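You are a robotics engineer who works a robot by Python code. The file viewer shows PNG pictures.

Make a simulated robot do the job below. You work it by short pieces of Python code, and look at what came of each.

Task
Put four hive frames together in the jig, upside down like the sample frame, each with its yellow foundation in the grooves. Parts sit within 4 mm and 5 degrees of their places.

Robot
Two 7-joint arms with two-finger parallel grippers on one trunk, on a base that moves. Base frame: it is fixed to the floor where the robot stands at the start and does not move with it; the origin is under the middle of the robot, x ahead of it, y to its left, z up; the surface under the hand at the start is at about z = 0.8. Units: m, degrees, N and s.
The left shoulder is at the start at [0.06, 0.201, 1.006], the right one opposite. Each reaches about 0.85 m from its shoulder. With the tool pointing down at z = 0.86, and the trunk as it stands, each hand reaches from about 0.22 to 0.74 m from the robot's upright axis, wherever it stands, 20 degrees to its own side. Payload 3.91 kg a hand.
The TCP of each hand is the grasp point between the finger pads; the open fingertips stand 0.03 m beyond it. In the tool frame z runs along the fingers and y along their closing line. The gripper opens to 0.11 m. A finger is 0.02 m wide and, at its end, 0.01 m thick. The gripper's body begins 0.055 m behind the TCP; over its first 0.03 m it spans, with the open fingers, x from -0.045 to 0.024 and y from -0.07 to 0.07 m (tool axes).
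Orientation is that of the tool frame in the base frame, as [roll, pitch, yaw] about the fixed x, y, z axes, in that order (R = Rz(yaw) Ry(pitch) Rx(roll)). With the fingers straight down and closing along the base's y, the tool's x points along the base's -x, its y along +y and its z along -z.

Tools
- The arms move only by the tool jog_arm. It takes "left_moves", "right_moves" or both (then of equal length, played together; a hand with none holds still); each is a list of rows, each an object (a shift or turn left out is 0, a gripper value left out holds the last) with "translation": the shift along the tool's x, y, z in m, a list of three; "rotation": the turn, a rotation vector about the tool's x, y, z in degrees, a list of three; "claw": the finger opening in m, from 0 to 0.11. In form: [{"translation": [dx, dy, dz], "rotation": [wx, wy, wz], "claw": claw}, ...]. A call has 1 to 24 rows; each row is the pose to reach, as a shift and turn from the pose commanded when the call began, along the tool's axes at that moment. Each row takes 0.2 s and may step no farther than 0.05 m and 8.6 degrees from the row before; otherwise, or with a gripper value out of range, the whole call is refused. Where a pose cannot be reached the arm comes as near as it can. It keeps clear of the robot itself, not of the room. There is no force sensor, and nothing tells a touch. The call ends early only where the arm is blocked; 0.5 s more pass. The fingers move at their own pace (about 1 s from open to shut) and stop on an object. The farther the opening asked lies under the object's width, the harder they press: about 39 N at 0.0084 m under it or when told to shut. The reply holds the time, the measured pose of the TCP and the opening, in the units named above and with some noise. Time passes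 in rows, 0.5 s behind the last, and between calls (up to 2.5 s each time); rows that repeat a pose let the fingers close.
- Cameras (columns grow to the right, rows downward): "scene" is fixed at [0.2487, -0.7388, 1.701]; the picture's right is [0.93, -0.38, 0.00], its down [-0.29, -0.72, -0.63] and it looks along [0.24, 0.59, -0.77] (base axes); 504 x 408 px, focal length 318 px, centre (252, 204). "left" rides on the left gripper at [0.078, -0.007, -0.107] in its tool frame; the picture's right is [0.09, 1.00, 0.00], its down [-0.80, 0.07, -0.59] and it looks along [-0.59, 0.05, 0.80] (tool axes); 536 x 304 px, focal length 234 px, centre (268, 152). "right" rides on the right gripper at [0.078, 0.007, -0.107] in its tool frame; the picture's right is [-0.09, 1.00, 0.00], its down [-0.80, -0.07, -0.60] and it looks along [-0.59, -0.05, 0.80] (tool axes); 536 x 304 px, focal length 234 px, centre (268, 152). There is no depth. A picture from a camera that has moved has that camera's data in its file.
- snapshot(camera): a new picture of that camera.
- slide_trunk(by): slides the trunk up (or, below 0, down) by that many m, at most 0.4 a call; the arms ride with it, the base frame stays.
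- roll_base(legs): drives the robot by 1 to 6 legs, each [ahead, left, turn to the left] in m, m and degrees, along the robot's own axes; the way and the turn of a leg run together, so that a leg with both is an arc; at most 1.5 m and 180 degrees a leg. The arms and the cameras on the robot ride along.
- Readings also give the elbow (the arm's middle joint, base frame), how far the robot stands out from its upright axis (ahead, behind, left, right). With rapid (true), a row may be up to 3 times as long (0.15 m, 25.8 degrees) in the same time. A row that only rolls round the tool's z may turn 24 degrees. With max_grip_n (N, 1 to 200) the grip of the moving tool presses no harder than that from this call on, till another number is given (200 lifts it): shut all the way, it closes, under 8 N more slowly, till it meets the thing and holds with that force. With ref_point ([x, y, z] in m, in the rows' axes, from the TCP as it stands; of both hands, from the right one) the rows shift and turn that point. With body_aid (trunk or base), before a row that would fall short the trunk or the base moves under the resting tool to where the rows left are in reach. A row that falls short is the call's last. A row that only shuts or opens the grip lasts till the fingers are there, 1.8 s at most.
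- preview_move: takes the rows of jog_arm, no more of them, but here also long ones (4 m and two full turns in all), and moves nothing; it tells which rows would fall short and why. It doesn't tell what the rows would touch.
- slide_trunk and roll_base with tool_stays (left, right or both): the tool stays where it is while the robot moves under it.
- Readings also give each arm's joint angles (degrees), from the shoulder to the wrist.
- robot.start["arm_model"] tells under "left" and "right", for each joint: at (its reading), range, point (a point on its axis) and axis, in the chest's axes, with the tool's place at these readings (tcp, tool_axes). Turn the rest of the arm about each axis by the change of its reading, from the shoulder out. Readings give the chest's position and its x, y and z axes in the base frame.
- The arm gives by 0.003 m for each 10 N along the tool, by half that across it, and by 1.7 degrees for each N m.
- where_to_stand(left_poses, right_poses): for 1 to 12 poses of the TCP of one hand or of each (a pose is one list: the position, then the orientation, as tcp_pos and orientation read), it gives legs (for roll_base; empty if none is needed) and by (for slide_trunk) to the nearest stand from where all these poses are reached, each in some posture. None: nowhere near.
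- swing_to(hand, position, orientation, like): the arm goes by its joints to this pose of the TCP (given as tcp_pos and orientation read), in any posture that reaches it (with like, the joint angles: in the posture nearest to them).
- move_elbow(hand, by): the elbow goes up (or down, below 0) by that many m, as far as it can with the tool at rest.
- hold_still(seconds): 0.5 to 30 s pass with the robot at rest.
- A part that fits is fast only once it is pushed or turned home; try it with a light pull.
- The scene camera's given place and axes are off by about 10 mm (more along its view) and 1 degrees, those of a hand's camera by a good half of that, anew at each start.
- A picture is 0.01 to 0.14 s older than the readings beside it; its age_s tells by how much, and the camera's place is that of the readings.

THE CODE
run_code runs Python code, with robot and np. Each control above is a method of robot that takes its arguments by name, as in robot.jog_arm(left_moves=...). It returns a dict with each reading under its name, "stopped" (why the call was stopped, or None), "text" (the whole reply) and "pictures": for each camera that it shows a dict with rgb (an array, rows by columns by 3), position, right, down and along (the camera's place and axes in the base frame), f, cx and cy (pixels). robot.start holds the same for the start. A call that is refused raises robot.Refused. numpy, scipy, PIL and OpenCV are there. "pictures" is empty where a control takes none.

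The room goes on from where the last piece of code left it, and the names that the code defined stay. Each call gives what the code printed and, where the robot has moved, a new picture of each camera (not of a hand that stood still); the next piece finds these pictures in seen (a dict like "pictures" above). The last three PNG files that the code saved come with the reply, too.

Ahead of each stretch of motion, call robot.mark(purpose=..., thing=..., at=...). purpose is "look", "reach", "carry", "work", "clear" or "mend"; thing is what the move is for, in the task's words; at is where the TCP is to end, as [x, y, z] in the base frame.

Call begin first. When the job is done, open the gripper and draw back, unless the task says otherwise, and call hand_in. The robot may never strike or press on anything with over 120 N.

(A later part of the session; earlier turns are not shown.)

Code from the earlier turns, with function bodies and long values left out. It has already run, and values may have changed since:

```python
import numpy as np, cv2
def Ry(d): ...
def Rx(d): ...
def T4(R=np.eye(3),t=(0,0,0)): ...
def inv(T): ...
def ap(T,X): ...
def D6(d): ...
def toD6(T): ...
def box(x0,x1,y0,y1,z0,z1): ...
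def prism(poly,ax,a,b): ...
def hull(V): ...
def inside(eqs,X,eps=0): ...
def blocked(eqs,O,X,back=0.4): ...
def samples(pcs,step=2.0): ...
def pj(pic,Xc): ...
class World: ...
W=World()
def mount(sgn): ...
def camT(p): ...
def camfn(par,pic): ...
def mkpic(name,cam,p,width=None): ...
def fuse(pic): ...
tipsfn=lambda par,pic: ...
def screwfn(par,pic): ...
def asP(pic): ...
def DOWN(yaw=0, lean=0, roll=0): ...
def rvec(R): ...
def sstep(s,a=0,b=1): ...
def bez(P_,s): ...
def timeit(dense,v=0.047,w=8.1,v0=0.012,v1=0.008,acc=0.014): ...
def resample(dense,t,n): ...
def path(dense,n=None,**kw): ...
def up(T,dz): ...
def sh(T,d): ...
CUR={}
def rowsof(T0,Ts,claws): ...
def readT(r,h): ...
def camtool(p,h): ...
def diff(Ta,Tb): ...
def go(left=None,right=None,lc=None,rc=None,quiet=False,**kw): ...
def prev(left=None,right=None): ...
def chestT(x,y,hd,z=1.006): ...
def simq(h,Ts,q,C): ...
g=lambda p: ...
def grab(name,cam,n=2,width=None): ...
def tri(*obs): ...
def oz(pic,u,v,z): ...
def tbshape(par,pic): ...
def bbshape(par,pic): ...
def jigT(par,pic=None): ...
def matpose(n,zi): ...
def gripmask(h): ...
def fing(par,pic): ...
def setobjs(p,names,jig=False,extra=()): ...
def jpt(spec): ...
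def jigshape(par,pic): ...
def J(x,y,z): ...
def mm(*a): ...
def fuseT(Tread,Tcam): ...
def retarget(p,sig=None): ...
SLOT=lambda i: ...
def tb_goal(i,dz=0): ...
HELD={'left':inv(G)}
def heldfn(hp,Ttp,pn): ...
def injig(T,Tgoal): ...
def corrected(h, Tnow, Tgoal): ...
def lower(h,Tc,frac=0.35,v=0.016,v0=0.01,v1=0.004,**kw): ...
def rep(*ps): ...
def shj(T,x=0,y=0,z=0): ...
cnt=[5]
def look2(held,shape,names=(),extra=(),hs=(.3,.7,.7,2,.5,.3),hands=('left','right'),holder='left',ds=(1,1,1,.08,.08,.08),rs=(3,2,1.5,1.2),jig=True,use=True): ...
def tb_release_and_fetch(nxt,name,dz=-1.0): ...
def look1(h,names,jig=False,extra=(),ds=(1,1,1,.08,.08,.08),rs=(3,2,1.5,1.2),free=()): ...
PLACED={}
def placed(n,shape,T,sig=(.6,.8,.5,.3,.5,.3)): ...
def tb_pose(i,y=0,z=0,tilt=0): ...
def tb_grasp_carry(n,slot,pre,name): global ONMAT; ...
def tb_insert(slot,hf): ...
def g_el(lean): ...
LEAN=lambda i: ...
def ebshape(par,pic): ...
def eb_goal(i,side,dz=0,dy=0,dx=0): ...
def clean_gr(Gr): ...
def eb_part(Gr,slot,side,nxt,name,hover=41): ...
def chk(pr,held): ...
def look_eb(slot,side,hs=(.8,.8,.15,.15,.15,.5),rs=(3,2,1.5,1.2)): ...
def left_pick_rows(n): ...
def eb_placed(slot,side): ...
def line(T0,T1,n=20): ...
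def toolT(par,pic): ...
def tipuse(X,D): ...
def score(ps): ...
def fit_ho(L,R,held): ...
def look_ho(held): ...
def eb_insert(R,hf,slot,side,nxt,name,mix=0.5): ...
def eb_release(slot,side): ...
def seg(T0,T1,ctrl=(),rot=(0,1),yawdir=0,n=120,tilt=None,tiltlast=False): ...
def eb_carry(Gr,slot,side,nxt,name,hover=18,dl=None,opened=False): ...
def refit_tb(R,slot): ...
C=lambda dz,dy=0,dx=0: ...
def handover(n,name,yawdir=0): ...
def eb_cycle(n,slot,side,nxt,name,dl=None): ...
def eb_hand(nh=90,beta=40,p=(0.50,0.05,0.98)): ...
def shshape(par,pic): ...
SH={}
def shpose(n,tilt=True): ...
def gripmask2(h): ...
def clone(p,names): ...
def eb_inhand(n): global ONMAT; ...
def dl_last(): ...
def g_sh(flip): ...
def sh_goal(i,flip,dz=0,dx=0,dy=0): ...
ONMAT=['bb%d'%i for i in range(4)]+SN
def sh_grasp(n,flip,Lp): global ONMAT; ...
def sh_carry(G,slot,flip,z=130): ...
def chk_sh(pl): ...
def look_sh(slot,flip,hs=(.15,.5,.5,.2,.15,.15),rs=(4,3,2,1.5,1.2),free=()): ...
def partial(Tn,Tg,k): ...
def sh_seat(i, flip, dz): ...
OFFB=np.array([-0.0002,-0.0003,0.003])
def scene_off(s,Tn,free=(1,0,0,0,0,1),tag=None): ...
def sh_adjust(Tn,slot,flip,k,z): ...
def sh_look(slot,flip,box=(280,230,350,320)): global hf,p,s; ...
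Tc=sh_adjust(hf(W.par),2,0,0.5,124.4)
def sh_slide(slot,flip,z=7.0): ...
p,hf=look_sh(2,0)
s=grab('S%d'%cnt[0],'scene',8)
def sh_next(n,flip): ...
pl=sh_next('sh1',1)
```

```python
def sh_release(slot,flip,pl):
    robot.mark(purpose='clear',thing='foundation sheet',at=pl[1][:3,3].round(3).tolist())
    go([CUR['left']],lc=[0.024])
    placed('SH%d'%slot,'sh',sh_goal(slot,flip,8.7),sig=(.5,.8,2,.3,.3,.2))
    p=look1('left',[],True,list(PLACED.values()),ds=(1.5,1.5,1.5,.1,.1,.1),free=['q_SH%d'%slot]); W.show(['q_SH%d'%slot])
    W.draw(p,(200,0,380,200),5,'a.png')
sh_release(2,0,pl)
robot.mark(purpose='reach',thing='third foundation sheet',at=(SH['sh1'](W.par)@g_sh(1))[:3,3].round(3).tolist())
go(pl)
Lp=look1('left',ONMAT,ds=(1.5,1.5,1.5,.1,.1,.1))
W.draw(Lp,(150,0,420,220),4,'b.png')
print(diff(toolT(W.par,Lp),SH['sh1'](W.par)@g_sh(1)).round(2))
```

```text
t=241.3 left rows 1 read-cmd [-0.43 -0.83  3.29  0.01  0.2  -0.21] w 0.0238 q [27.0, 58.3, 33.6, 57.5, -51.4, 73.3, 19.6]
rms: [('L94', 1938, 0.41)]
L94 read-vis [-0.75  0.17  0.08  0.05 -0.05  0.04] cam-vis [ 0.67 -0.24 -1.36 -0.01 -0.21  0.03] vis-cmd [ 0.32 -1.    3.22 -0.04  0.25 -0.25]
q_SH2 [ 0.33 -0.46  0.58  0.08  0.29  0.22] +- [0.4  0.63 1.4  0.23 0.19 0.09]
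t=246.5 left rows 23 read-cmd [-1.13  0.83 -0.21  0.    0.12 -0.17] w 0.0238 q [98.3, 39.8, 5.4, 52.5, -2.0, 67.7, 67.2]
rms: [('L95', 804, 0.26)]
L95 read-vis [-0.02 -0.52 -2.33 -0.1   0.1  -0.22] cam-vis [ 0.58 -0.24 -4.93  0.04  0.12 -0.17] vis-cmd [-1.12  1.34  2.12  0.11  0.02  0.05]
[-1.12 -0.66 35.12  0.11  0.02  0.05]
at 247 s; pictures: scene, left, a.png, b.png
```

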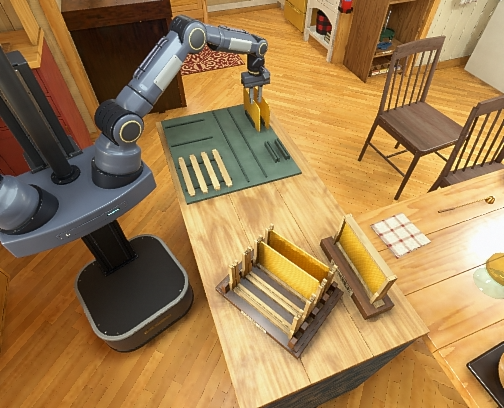

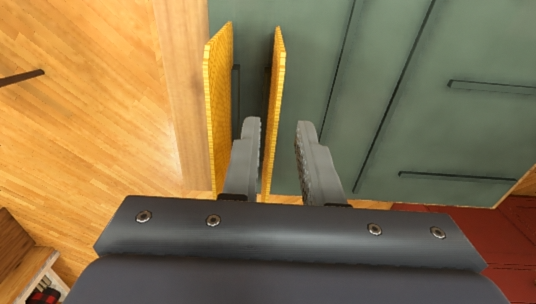

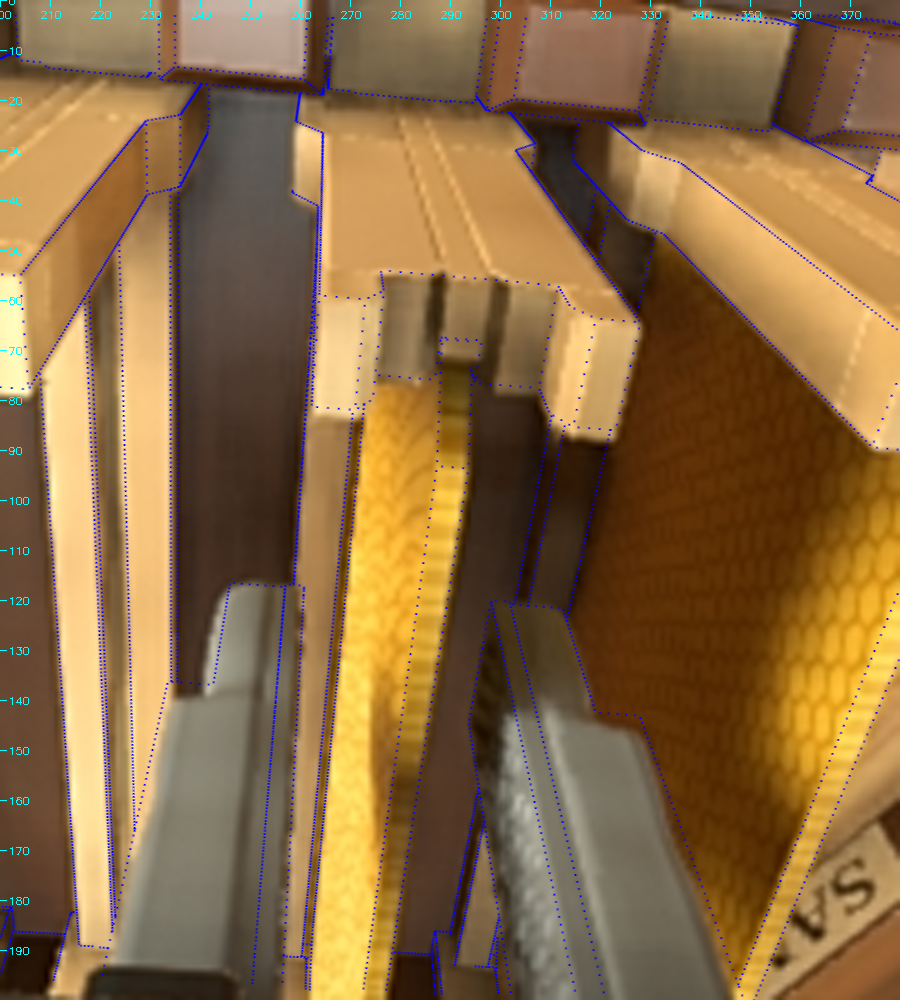

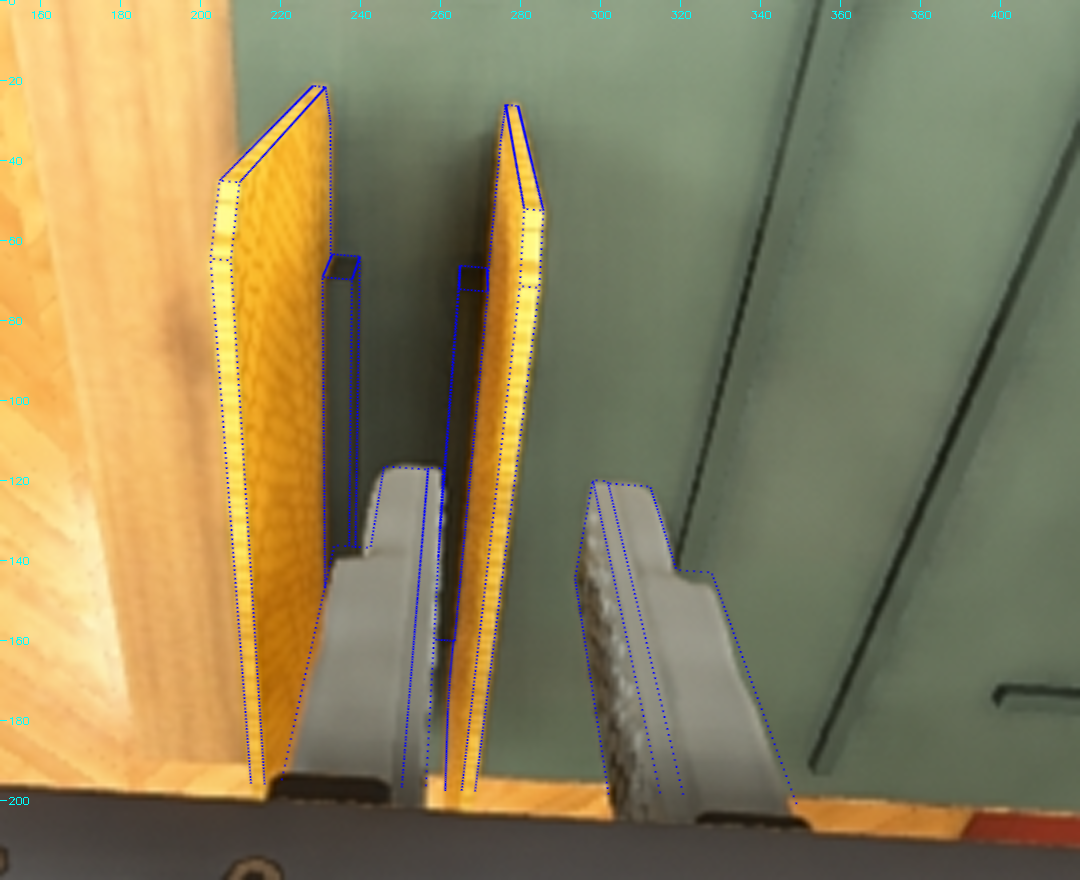

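```python
G=sh_grasp('sh1',1,Lp)
def sh_pts():
    return np.array([mm(0,y,z) for y in np.linspace(-102.5,102.5,21) for z in (0,30,62,124)])
def clear_chk(pl,obst):
    # obst: list of (T, lo, hi) boxes in mm ; follow lagged path too
    Ts=[CUR['left']]+pl; out=[]
    for a,b in zip(Ts[:-1],Ts[1:]):
        m=1e9
        for T in line(a,b,5):
            X=ap(T@HELD['left'],sh_pts())
            for To,lo,hi in obst:
                Y=ap(inv(To),X)*1e3; d=np.linalg.norm(np.maximum(0,np.maximum(np.array(lo)-Y,Y-np.array(hi))),axis=1).min(); m=min(m,d)
        out.append(round(m))
    return out
def sh_carry2(G,slot,flip,z=129,r0=0.16,dx=-0.04):
    c=CUR['left']; c1=up(c,0.035); Th=sh(sh_goal(slot,flip,154)@G,-OFFB); Te=sh(sh_goal(slot,flip,z)@G,-OFFB)
    a=c1[:3,3]; b=Th[:3,3]
    d=line(c,c1)+seg(c1,Th,[a+[dx,-0.01,0.12],a*0.5+b*0.5+[-0.03,0,0.14],b+[0,0,0.05]],rot=(r0,0.9),yawdir=-1 if flip else 1)[1:]+line(Th,Te)[1:]
    return path(d,w=8.5,v=0.049,v0=0.012,v1=0.003,acc=0.008)
pl=sh_carry2(G,1,1); chk_sh(pl)
print(len(pl),clear_chk(pl,[(SH['sh3'](W.par),(-1.5,-102.5,0),(1.5,102.5,124))]))
print(clear_chk(pl,[(jigT(W.par),(-95,-110,0),(95,110,140))]))
```

```text
t=248.7 left rows 6 read-cmd [ 0.05 -0.12  0.91 -0.19  0.14  0.08] w 0.0023 q [97.9, 43.1, 5.0, 52.5, -1.7, 64.6, 67.0]
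rms: [('L96', 515, 0.2)]
g_sh1 [0.1  0.02 1.4  0.18 0.12 0.03] +- [0.1  0.19 0.55 0.08 0.05 0.13]
L96 read-vis [-0.57 -1.17  0.21 -0.1   0.02  0.02] cam-vis [-0.71 -0.62 -1.03  0.02  0.09 -0.04] vis-cmd [ 0.62  1.05  0.7  -0.09  0.13  0.06]
moved on mat [ 1.33 -0.38 -0.05 -0.02  0.22  0.04]
[[0.728, 0.335, 0.825], [0.735, 0.539, 0.825]] [[548.0, 527.0, 4.0], [647.0, 705.0, 4.0]]
[[0.727, 0.334, 0.848], [0.734, 0.538, 0.848]] [[547.0, 527.0, 27.0], [646.0, 705.0, 27.0]]
[[0.716, 0.324, 0.874], [0.723, 0.528, 0.874]] [[532.0, 523.0, 53.0], [631.0, 701.0, 53.0]]
[[0.7, 0.301, 0.9], [0.708, 0.505, 0.9]] [[508.0, 509.0, 79.0], [607.0, 688.0, 79.0]]
[[0.68, 0.267, 0.923], [0.696, 0.47, 0.924]] [[475.0, 488.0, 102.0], [581.0, 662.0, 102.0]]
[[0.655, 0.229, 0.943], [0.698, 0.428, 0.943]] [[435.0, 465.0, 121.0], [564.0, 624.0, 122.0]]
[[0.631, 0.191, 0.958], [0.702, 0.382, 0.958]] [[396.0, 443.0, 137.0], [546.0, 581.0, 137.0]]
[[0.609, 0.155, 0.97], [0.706, 0.334, 0.97]] [[360.0, 421.0, 148.0], [528.0, 536.0, 149.0]]
[[0.588, 0.121, 0.979], [0.71, 0.285, 0.979]] [[326.0, 401.0, 158.0], [509.0, 491.0, 158.0]]
[[0.568, 0.089, 0.987], [0.712, 0.233, 0.987]] [[294.0, 381.0, 166.0], [488.0, 444.0, 166.0]]
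[[0.55, 0.058, 0.994], [0.713, 0.18, 0.994]] [[263.0, 362.0, 172.0], [464.0, 396.0, 173.0]]
[[0.532, 0.028, 0.999], [0.712, 0.125, 0.999]] [[234.0, 343.0, 178.0], [438.0, 348.0, 178.0]]
[[0.516, -0.001, 1.003], [0.708, 0.07, 1.004]] [[207.0, 324.0, 182.0], [409.0, 300.0, 182.0]]
[[0.501, -0.029, 1.007], [0.701, 0.013, 1.007]] [[180.0, 306.0, 186.0], [377.0, 253.0, 186.0]]
[[0.487, -0.057, 1.01], [0.691, -0.044, 1.01]] [[155.0, 287.0, 188.0], [343.0, 206.0, 188.0]]
[[0.475, -0.085, 1.011], [0.678, -0.101, 1.011]] [[132.0, 268.0, 190.0], [306.0, 161.0, 190.0]]
[[0.464, -0.113, 1.012], [0.663, -0.158, 1.012]] [[109.0, 249.0, 191.0], [266.0, 118.0, 191.0]]
[[0.454, -0.14, 1.012], [0.644, -0.213, 1.012]] [[88.0, 229.0, 191.0], [224.0, 77.0, 191.0]]
[[0.444, -0.168, 1.011], [0.622, -0.268, 1.011]] [[67.0, 208.0, 190.0], [180.0, 38.0, 190.0]]
[[0.437, -0.196, 1.009], [0.598, -0.32, 1.009]] [[47.0, 187.0, 188.0], [135.0, 3.0, 188.0]]
[[0.43, -0.224, 1.006], [0.572, -0.37, 1.006]] [[28.0, 165.0, 185.0], [88.0, -30.0, 185.0]]
[[0.424, -0.251, 1.001], [0.545, -0.415, 1.001]] [[11.0, 144.0, 180.0], [44.0, -58.0, 180.0]]
[[0.42, -0.273, 0.995], [0.522, -0.45, 0.995]] [[-3.0, 126.0, 174.0], [8.0, -78.0, 174.0]]
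[[0.415, -0.294, 0.986], [0.507, -0.476, 0.986]] [[-17.0, 109.0, 164.0], [-17.0, -95.0, 164.0]]
[[0.411, -0.304, 0.968], [0.504, -0.486, 0.968]] [[-25.0, 102.0, 147.0], [-25.0, -102.0, 147.0]]
[[0.411, -0.304, 0.954], [0.504, -0.486, 0.954]] [[-25.0, 102.0, 133.0], [-25.0, -102.0, 133.0]]
[[0.411, -0.304, 0.947], [0.504, -0.486, 0.947]] [[-25.0, 102.0, 126.0], [-25.0, -102.0, 126.0]]
27 [45, 45, 46, 57, 72, 79, 76, 75, 76, 91, 128, 175, 226, 281, 337, 394, 452, 510, 563, 603, 632, 659, 684, 705, 725, 734, 734]
[615, 614, 601, 574, 535, 491, 448, 408, 371, 337, 304, 274, 245, 218, 193, 162, 126, 90, 59, 48, 45, 40, 34, 24, 7, 0, 0]
at 249 s; pictures: scene, left, a.png
```

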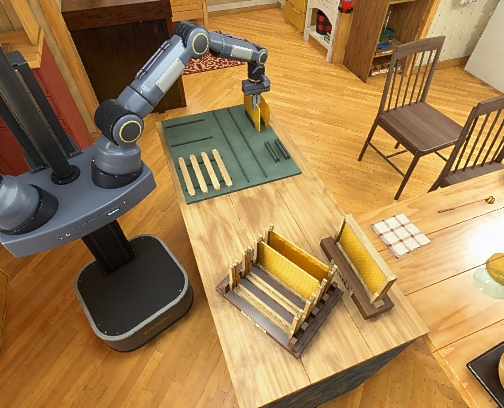

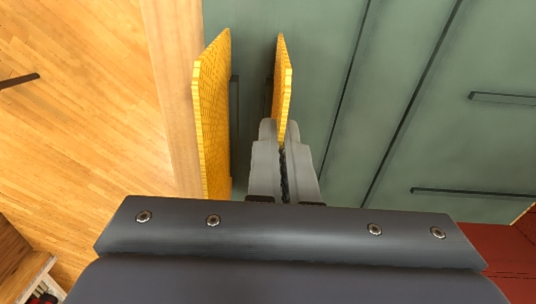

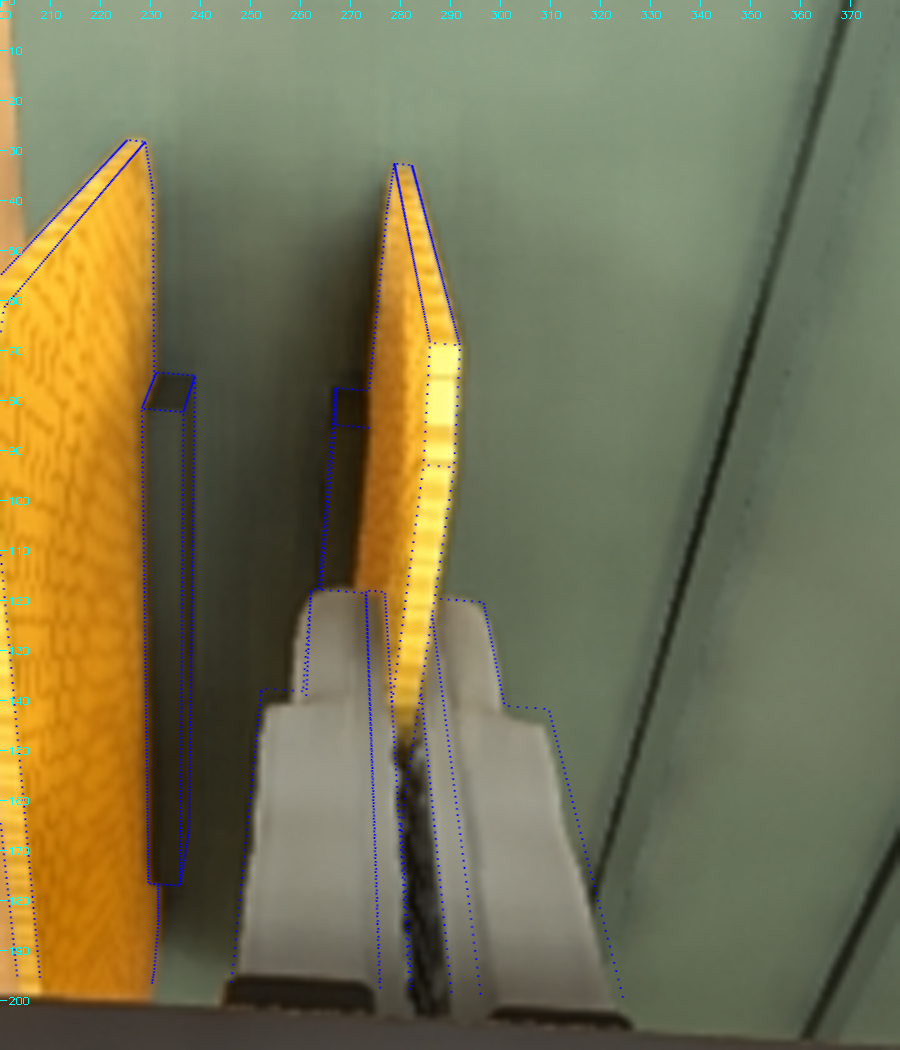

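```python
def sh_carry3(G,slot,flip,z=146,r0=0.12,r1=0.96,dx=-0.04):
    c=CUR['left']; c1=up(c,0.03); Te=sh(sh_goal(slot,flip,z)@G,-OFFB)
    a=c1[:3,3]; b=Te[:3,3]
    d=line(c,c1)+seg(c1,Te,[a+[dx,-0.01,0.13],a*0.5+b*0.5+[-0.03,0,0.13],b+[0,0,0.07]],rot=(r0,r1),yawdir=-1 if flip else 1)[1:]
    return path(d,w=8.55,v=0.049,v0=0.016,v1=0.008,acc=0.011)
pl=sh_carry3(G,1,1)
print(len(pl),clear_chk(pl,[(SH['sh3'](W.par),(-1.5,-102.5,0),(1.5,102.5,124))]))
print(clear_chk(pl,[(jigT(W.par),(-95,-110,0),(95,110,140))])); chk_sh(pl[-4:])
assert len(pl)<=24
prev(pl)
```

```text
23 [45, 45, 53, 69, 67, 65, 66, 68, 97, 146, 202, 262, 325, 388, 452, 516, 577, 624, 657, 685, 708, 723, 731]
[615, 607, 580, 539, 494, 450, 406, 364, 324, 287, 252, 219, 189, 154, 115, 76, 49, 45, 40, 33, 24, 15, 3]
[[0.415, -0.275, 0.994], [0.54, -0.436, 0.994]] [[-8.0, 126.0, 173.0], [31.0, -74.0, 173.0]]
[[0.413, -0.291, 0.985], [0.52, -0.465, 0.985]] [[-17.0, 112.0, 164.0], [-1.0, -91.0, 164.0]]
[[0.412, -0.3, 0.976], [0.506, -0.481, 0.976]] [[-22.0, 105.0, 155.0], [-20.0, -99.0, 155.0]]
[[0.411, -0.304, 0.964], [0.504, -0.486, 0.964]] [[-25.0, 102.0, 143.0], [-25.0, -102.0, 143.0]]
every row is in reach
at 249 s; pictures: scene
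```

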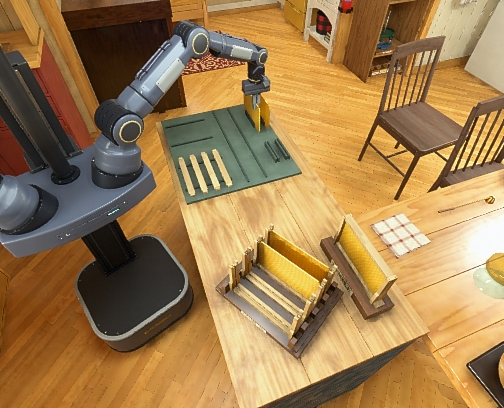

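```python
robot.mark(purpose='carry',thing='third foundation sheet',at=(sh_goal(1,1,9)@G)[:3,3].round(3).tolist())
go(pl)
sh_look(1,1,box=(265,240,335,330))
```

```text
t=254.5 left rows 23 read-cmd [-1.72 -0.13  1.47  0.21 -0.14  0.03] w 0.0023 q [18.3, 52.5, 41.9, 48.1, -51.6, 92.2, 21.9]
rms: [('L97', 2203, 0.32)]
h_97 [-0.05  0.08 -0.05  0.03 -0.06  0.01] +- [0.09 0.19 0.45 0.14 0.08 0.11]
L97 read-vis [-0.36 -0.3  -1.27  0.09 -0.16  0.14] cam-vis [ 1.2  -1.17 -2.28  0.02 -0.18  0.12] vis-cmd [-1.36  0.17  2.74  0.12  0.02 -0.11]
sheet vs goal [ -0.9    1.06 145.61   0.08   0.02  -0.09] corners [[-0.7, 1.1, 145.8], [-1.1, 1.1, 145.5]]
o_S97 [-1.51 -0.    0.   -0.    0.    0.35] +- [0.27 0.01 0.01 0.01 0.01 0.23]
S97 [[0.9, -0.0, 0.0], [2.1, -0.0, -0.0], [0.9, -0.0, 0.0]]
at 254 s; pictures: scene, left, a.png, b.png
```

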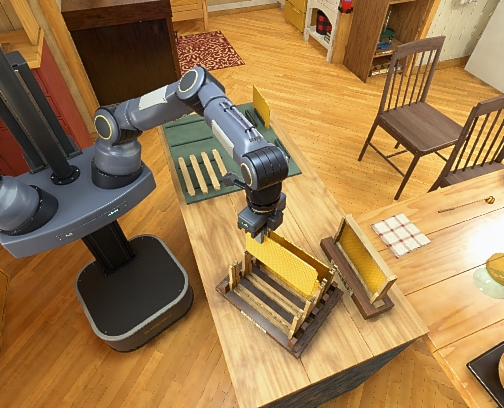

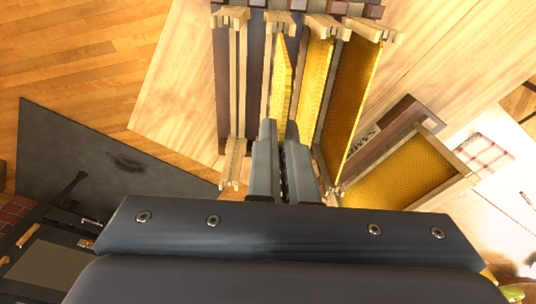

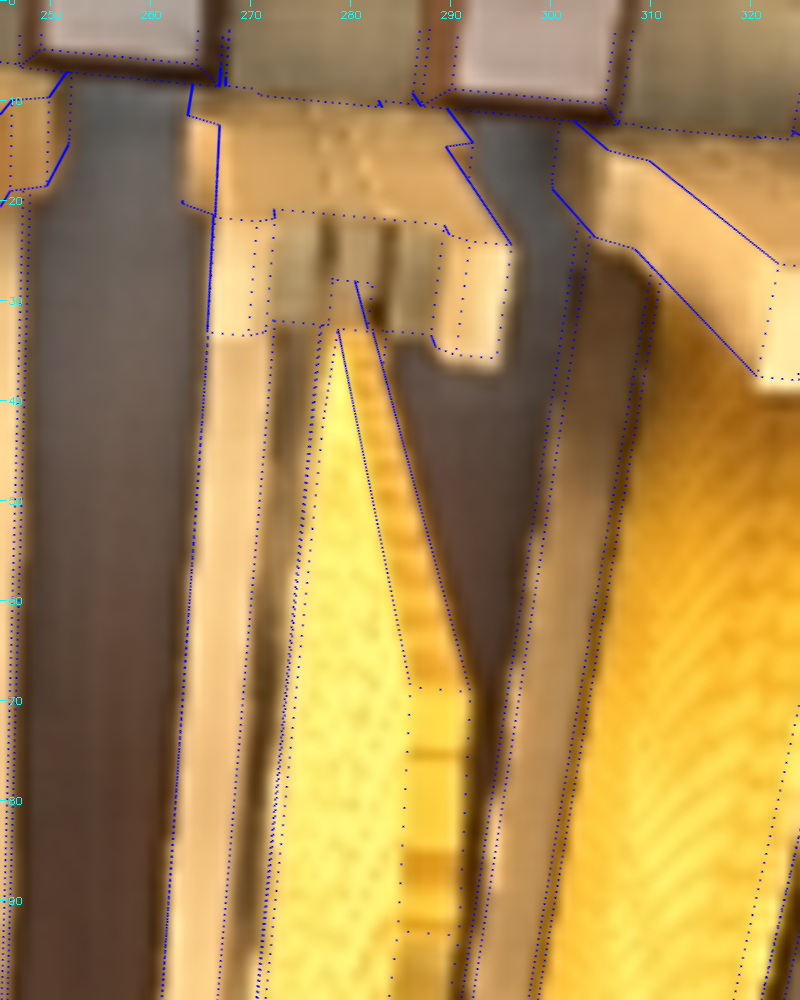

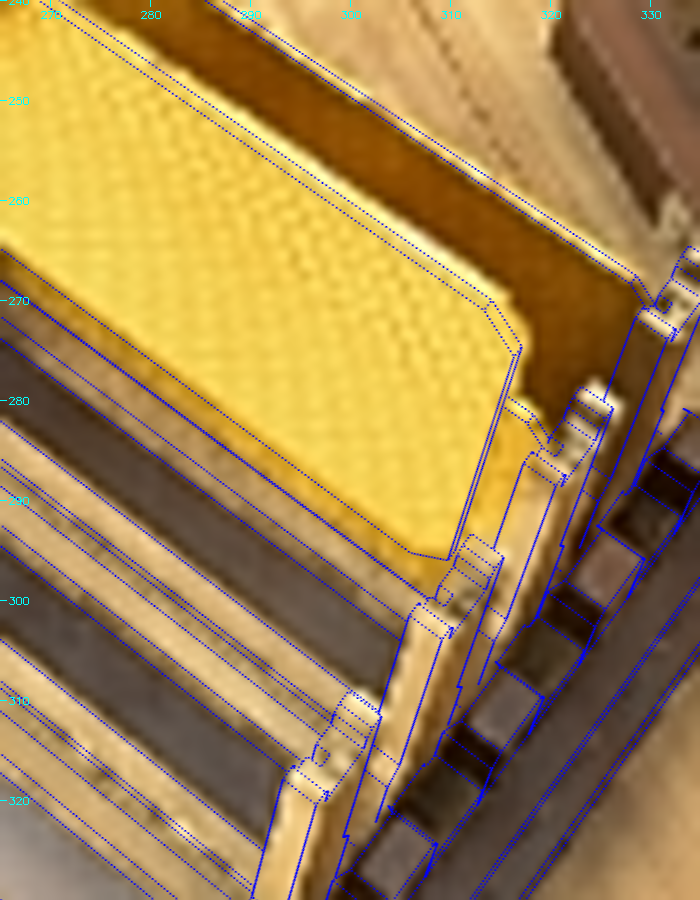

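```python
Tc=sh_adjust(hf(W.par),1,1,0.7,125.5)
pl=lower('left',Tc,frac=0.5,v=0.009,v0=0.006,v1=0.003); go(pl)
sh_look(1,1,box=(265,240,335,330))
```

```text
t=255.4 left rows 3 read-cmd [-2.27  0.08  2.74  0.25 -0.1  -0.03] w 0.0023 q [19.5, 53.2, 41.3, 50.4, -51.7, 89.5, 22.5]
rms: [('L98', 2171, 0.31)]
h_98 [-0.06  0.18 -0.09  0.13 -0.01 -0.  ] +- [0.09 0.19 0.45 0.14 0.08 0.11]
L98 read-vis [-0.94 -0.42 -2.03  0.09 -0.17  0.16] cam-vis [ 0.37 -0.75 -2.96 -0.01 -0.1   0.14] vis-cmd [-1.33  0.49  4.76  0.16  0.07 -0.19]
sheet vs goal [ -0.15   0.43 127.53  -0.02  -0.01  -0.13] corners [[0.1, 0.4, 127.5], [-0.4, 0.4, 127.6]]
o_S98 [-0.84 -0.    0.    0.    0.    0.36] +- [0.34 0.01 0.01 0.01 0.01 0.29]
S98 [[0.2, -0.0, -0.0], [1.5, -0.0, 0.0], [0.2, -0.0, -0.0]]
at 255 s; pictures: scene, left, a.png, b.png
```

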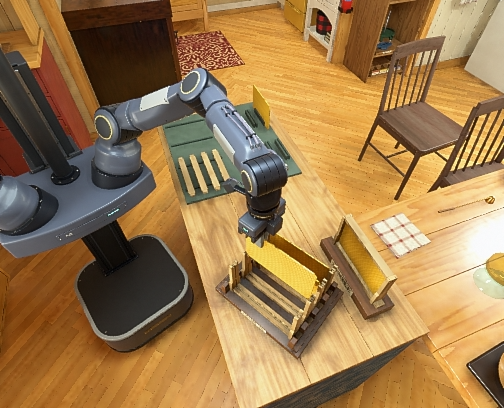

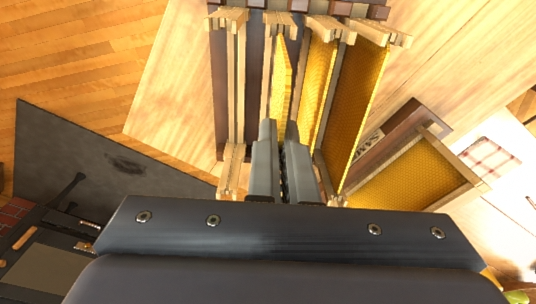

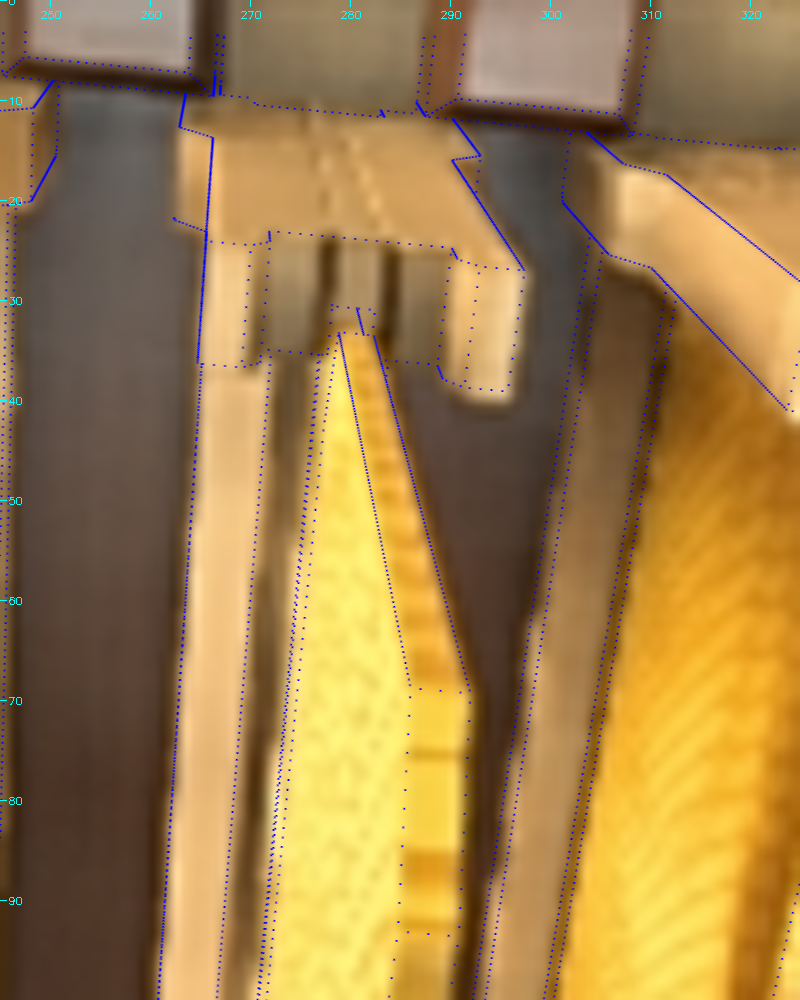

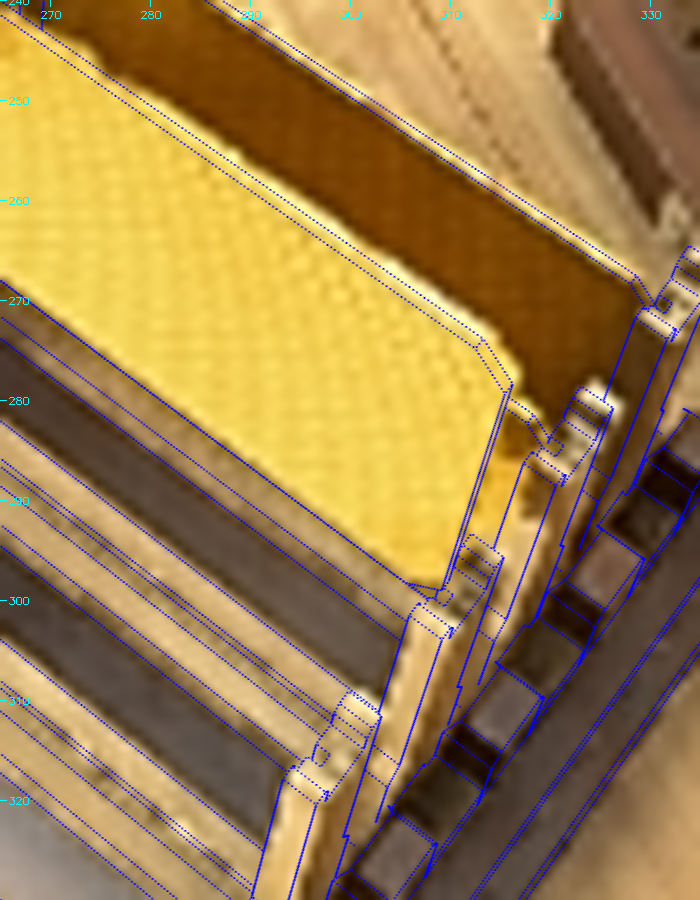

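```python
Tc=sh_adjust(hf(W.par),1,1,0.4,127.5)
go([up(Tc,-d*1e-3) for d in (3,6.5,10.5,15)])
sh_look(1,1,box=(265,240,335,330))
```

```text
t=256.7 left rows 4 read-cmd [-1.28  0.23  3.06  0.2  -0.02 -0.08] w 0.0023 q [20.9, 54.4, 42.7, 51.9, -53.4, 88.1, 23.5]
rms: [('L99', 2108, 0.34)]
h_99 [-0.04  0.09 -0.09  0.11 -0.06  0.  ] +- [0.09 0.2  0.45 0.18 0.09 0.11]
L99 read-vis [-0.86 -0.14 -0.26 -0.03 -0.12  0.09] cam-vis [ 0.42 -0.65 -2.99 -0.07 -0.16  0.08] vis-cmd [-0.42  0.37  3.32  0.23  0.1  -0.18]
sheet vs goal [  0.59   0.04 110.96   0.09   0.04  -0.06] corners [[0.7, 0.0, 111.1], [0.5, 0.0, 110.8]]
o_S99 [-0.34  0.   -0.   -0.   -0.   -0.03] +- [0.56 0.01 0.01 0.01 0.01 0.33]
S99 [[0.4, -0.0, 0.0], [0.3, -0.0, -0.0], [0.4, -0.0, 0.0]]
at 257 s; pictures: scene, left, a.png, b.png
```

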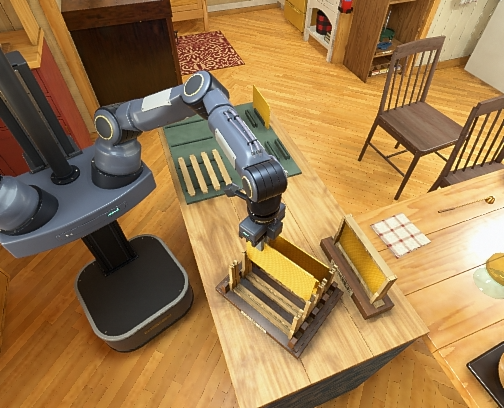

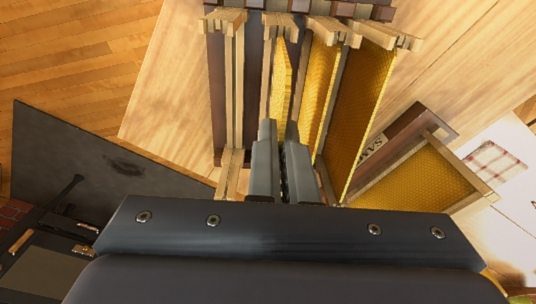

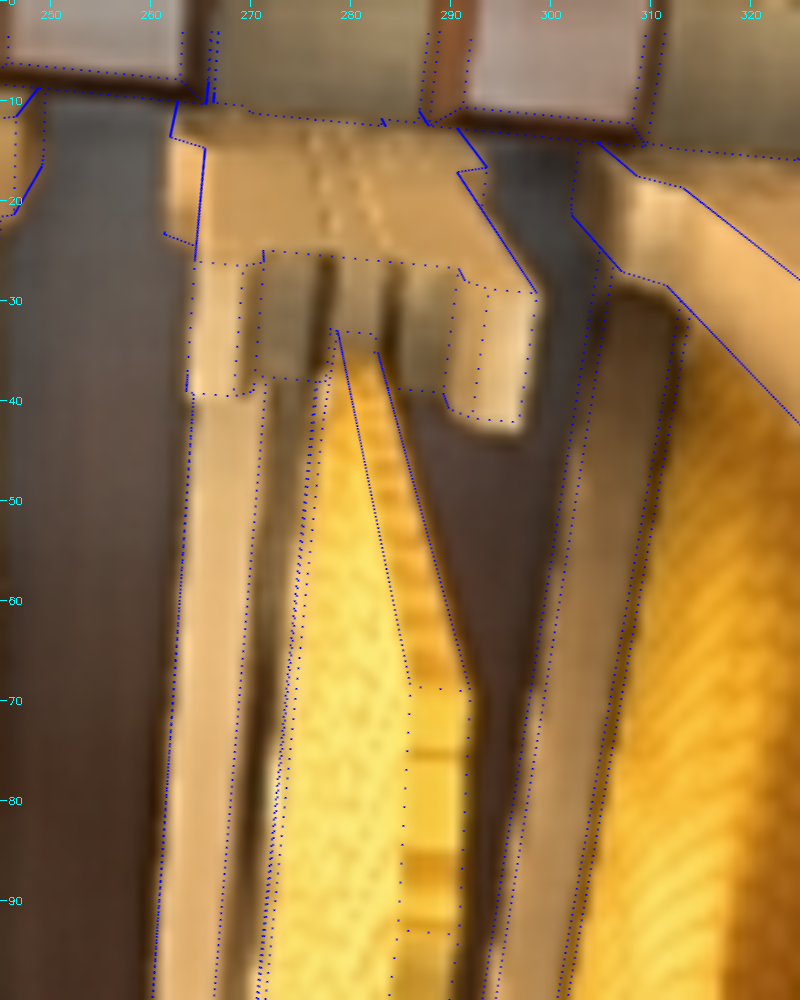

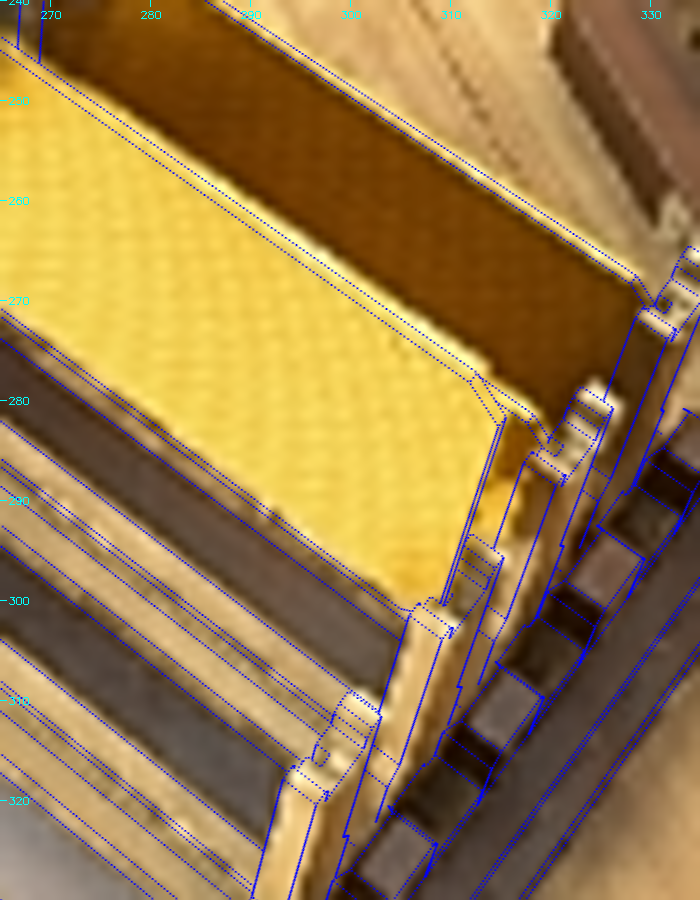

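```python
sh_slide(1,1)
p,hf=look_sh(1,1); W.draw(p,(200,0,380,200),5,'a.png')
s=grab('S%d'%cnt[0],'scene',8); setobjs(s,[],True,[('sh',hf,True)]+list(PLACED.values()))
W.draw(s,(230,220,340,330),8,'b.png')
pl=sh_next('sh3',1); print(len(pl))
for T in pl[:4]+pl[-4:]: print(T[:3,3].round(3),round(np.degrees(np.arctan2(T[1,0],T[0,0])),1))
prev(pl[:24])
```

```text
t=258.6 left rows 9 read-cmd [ 0.64  0.13  4.2   0.04  0.05 -0.14] w 0.0023 q [24.8, 60.8, 40.0, 58.0, -56.4, 76.4, 26.3]
rms: [('L100', 1619, 0.47)]
h_100 [-0.01  0.21  0.1  -0.01 -0.08  0.01] +- [0.08 0.24 0.44 0.2  0.1  0.12]
L100 read-vis [ 0.71 -0.76 -1.43  0.16 -0.01  0.14] cam-vis [ 0.65 -1.91 -2.36 -0.02 -0.14  0.06] vis-cmd [-0.07  0.89  5.63 -0.12  0.06 -0.29]
sheet vs goal [ 0.11 -0.33  9.71 -0.21  0.14 -0.1 ] corners [[0.3, -0.3, 9.3], [-0.1, -0.3, 10.1]]
24
[ 0.433 -0.347  0.97 ] 117.1
[ 0.433 -0.347  0.998] 117.1
[ 0.446 -0.318  1.014] 119.3
[ 0.462 -0.285  1.021] 127.4
[0.751 0.326 1.009] -93.8
[0.766 0.356 0.998] -92.0
[0.775 0.374 0.985] -92.0
[0.777 0.379 0.973] -92.0
every row is in reach
at 259 s; pictures: scene, left, a.png, b.png
```

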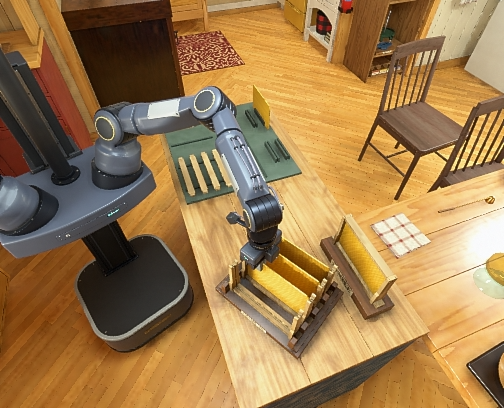

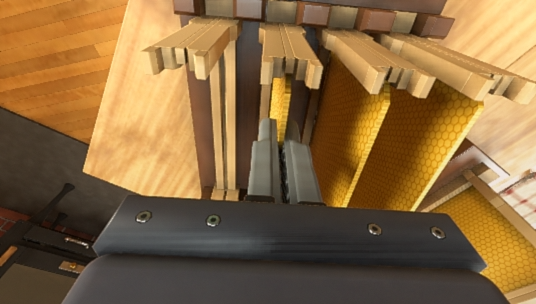

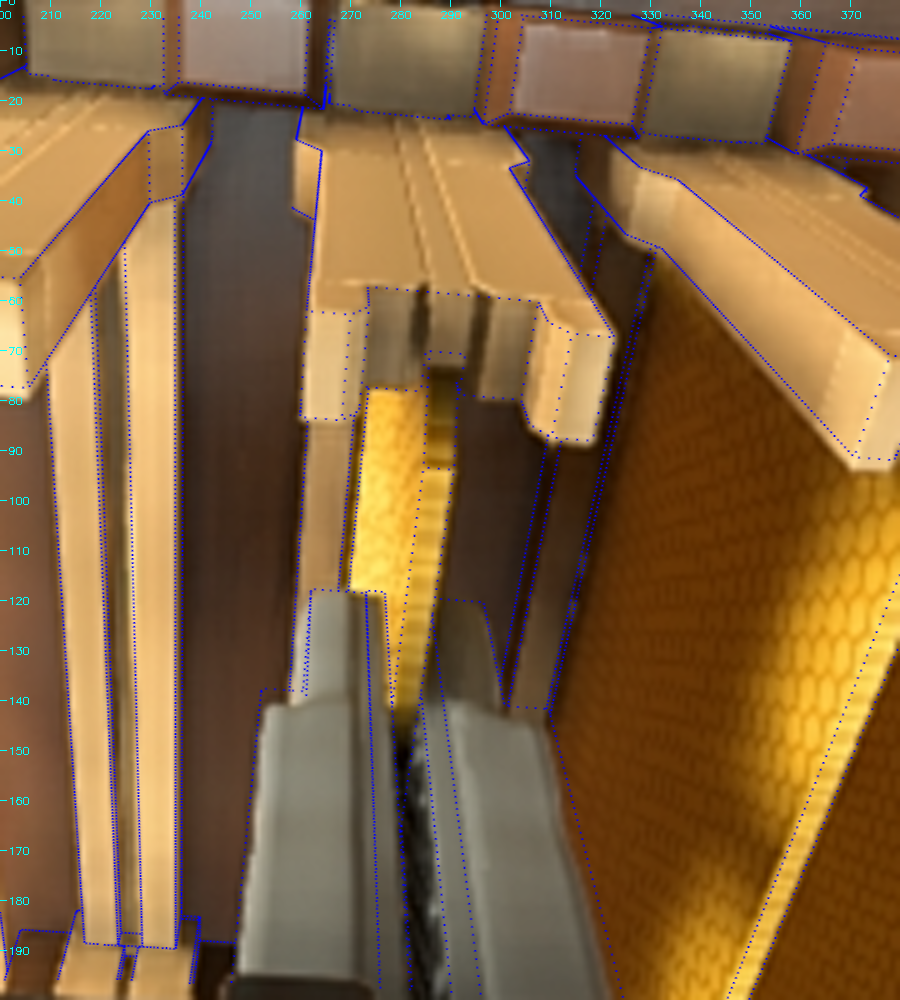

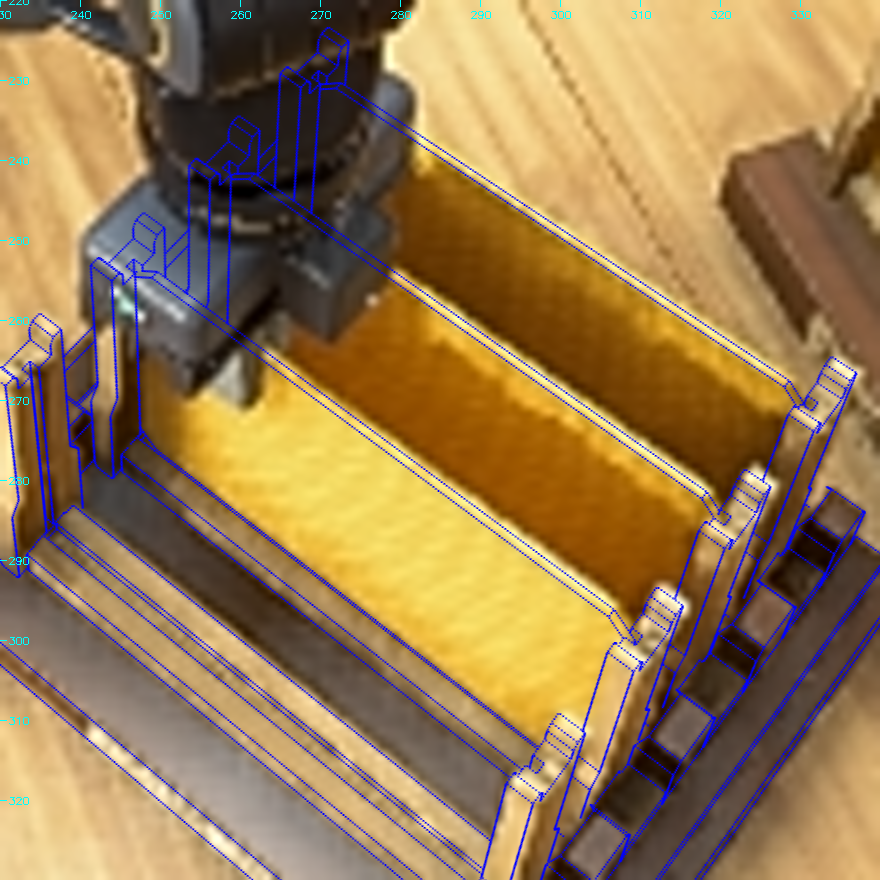

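```python
sh_release(1,1,pl)
robot.mark(purpose='reach',thing='fourth foundation sheet',at=(SH['sh3'](W.par)@g_sh(1))[:3,3].round(3).tolist())
go(pl)
Lp=look1('left',ONMAT,ds=(1.5,1.5,1.5,.1,.1,.1))
W.draw(Lp,(150,0,420,220),4,'b.png')
print(diff(toolT(W.par,Lp),SH['sh3'](W.par)@g_sh(1)).round(2))
```

```text
t=259.4 left rows 1 read-cmd [-1.16  1.13  0.    0.04  0.05 -0.14] w 0.0242 q [24.7, 61.1, 39.8, 58.0, -56.5, 76.2, 26.3]
rms: [('L101', 1514, 0.51)]
L101 read-vis [-0.55  0.63 -0.57  0.11  0.04  0.32] cam-vis [ 1.31 -1.49 -0.87  0.06 -0.08  0.36] vis-cmd [-0.61  0.5   0.57 -0.07  0.02 -0.47]
q_SH1 [-0.01  0.05 -0.93 -0.04 -0.01 -0.13] +- [0.4  0.63 1.4  0.24 0.19 0.08]
t=264.8 left rows 24 read-cmd [-1.44 -0.63  1.49  0.1  -0.   -0.16] w 0.0242 q [97.8, 50.8, 15.6, 30.5, -12.2, 79.4, 71.4]
rms: [('L102', 618, 0.26)]
L102 read-vis [-2.53 -0.03 -2.75  0.04 -0.22 -0.1 ] cam-vis [-0.55 -0.74 -4.42  0.04 -0.18 -0.21] vis-cmd [ 1.09 -0.6   4.24  0.06  0.21 -0.06]
[ 1.09 -2.6  37.24  0.06  0.21 -0.06]
at 265 s; pictures: scene, left, a.png, b.png
```

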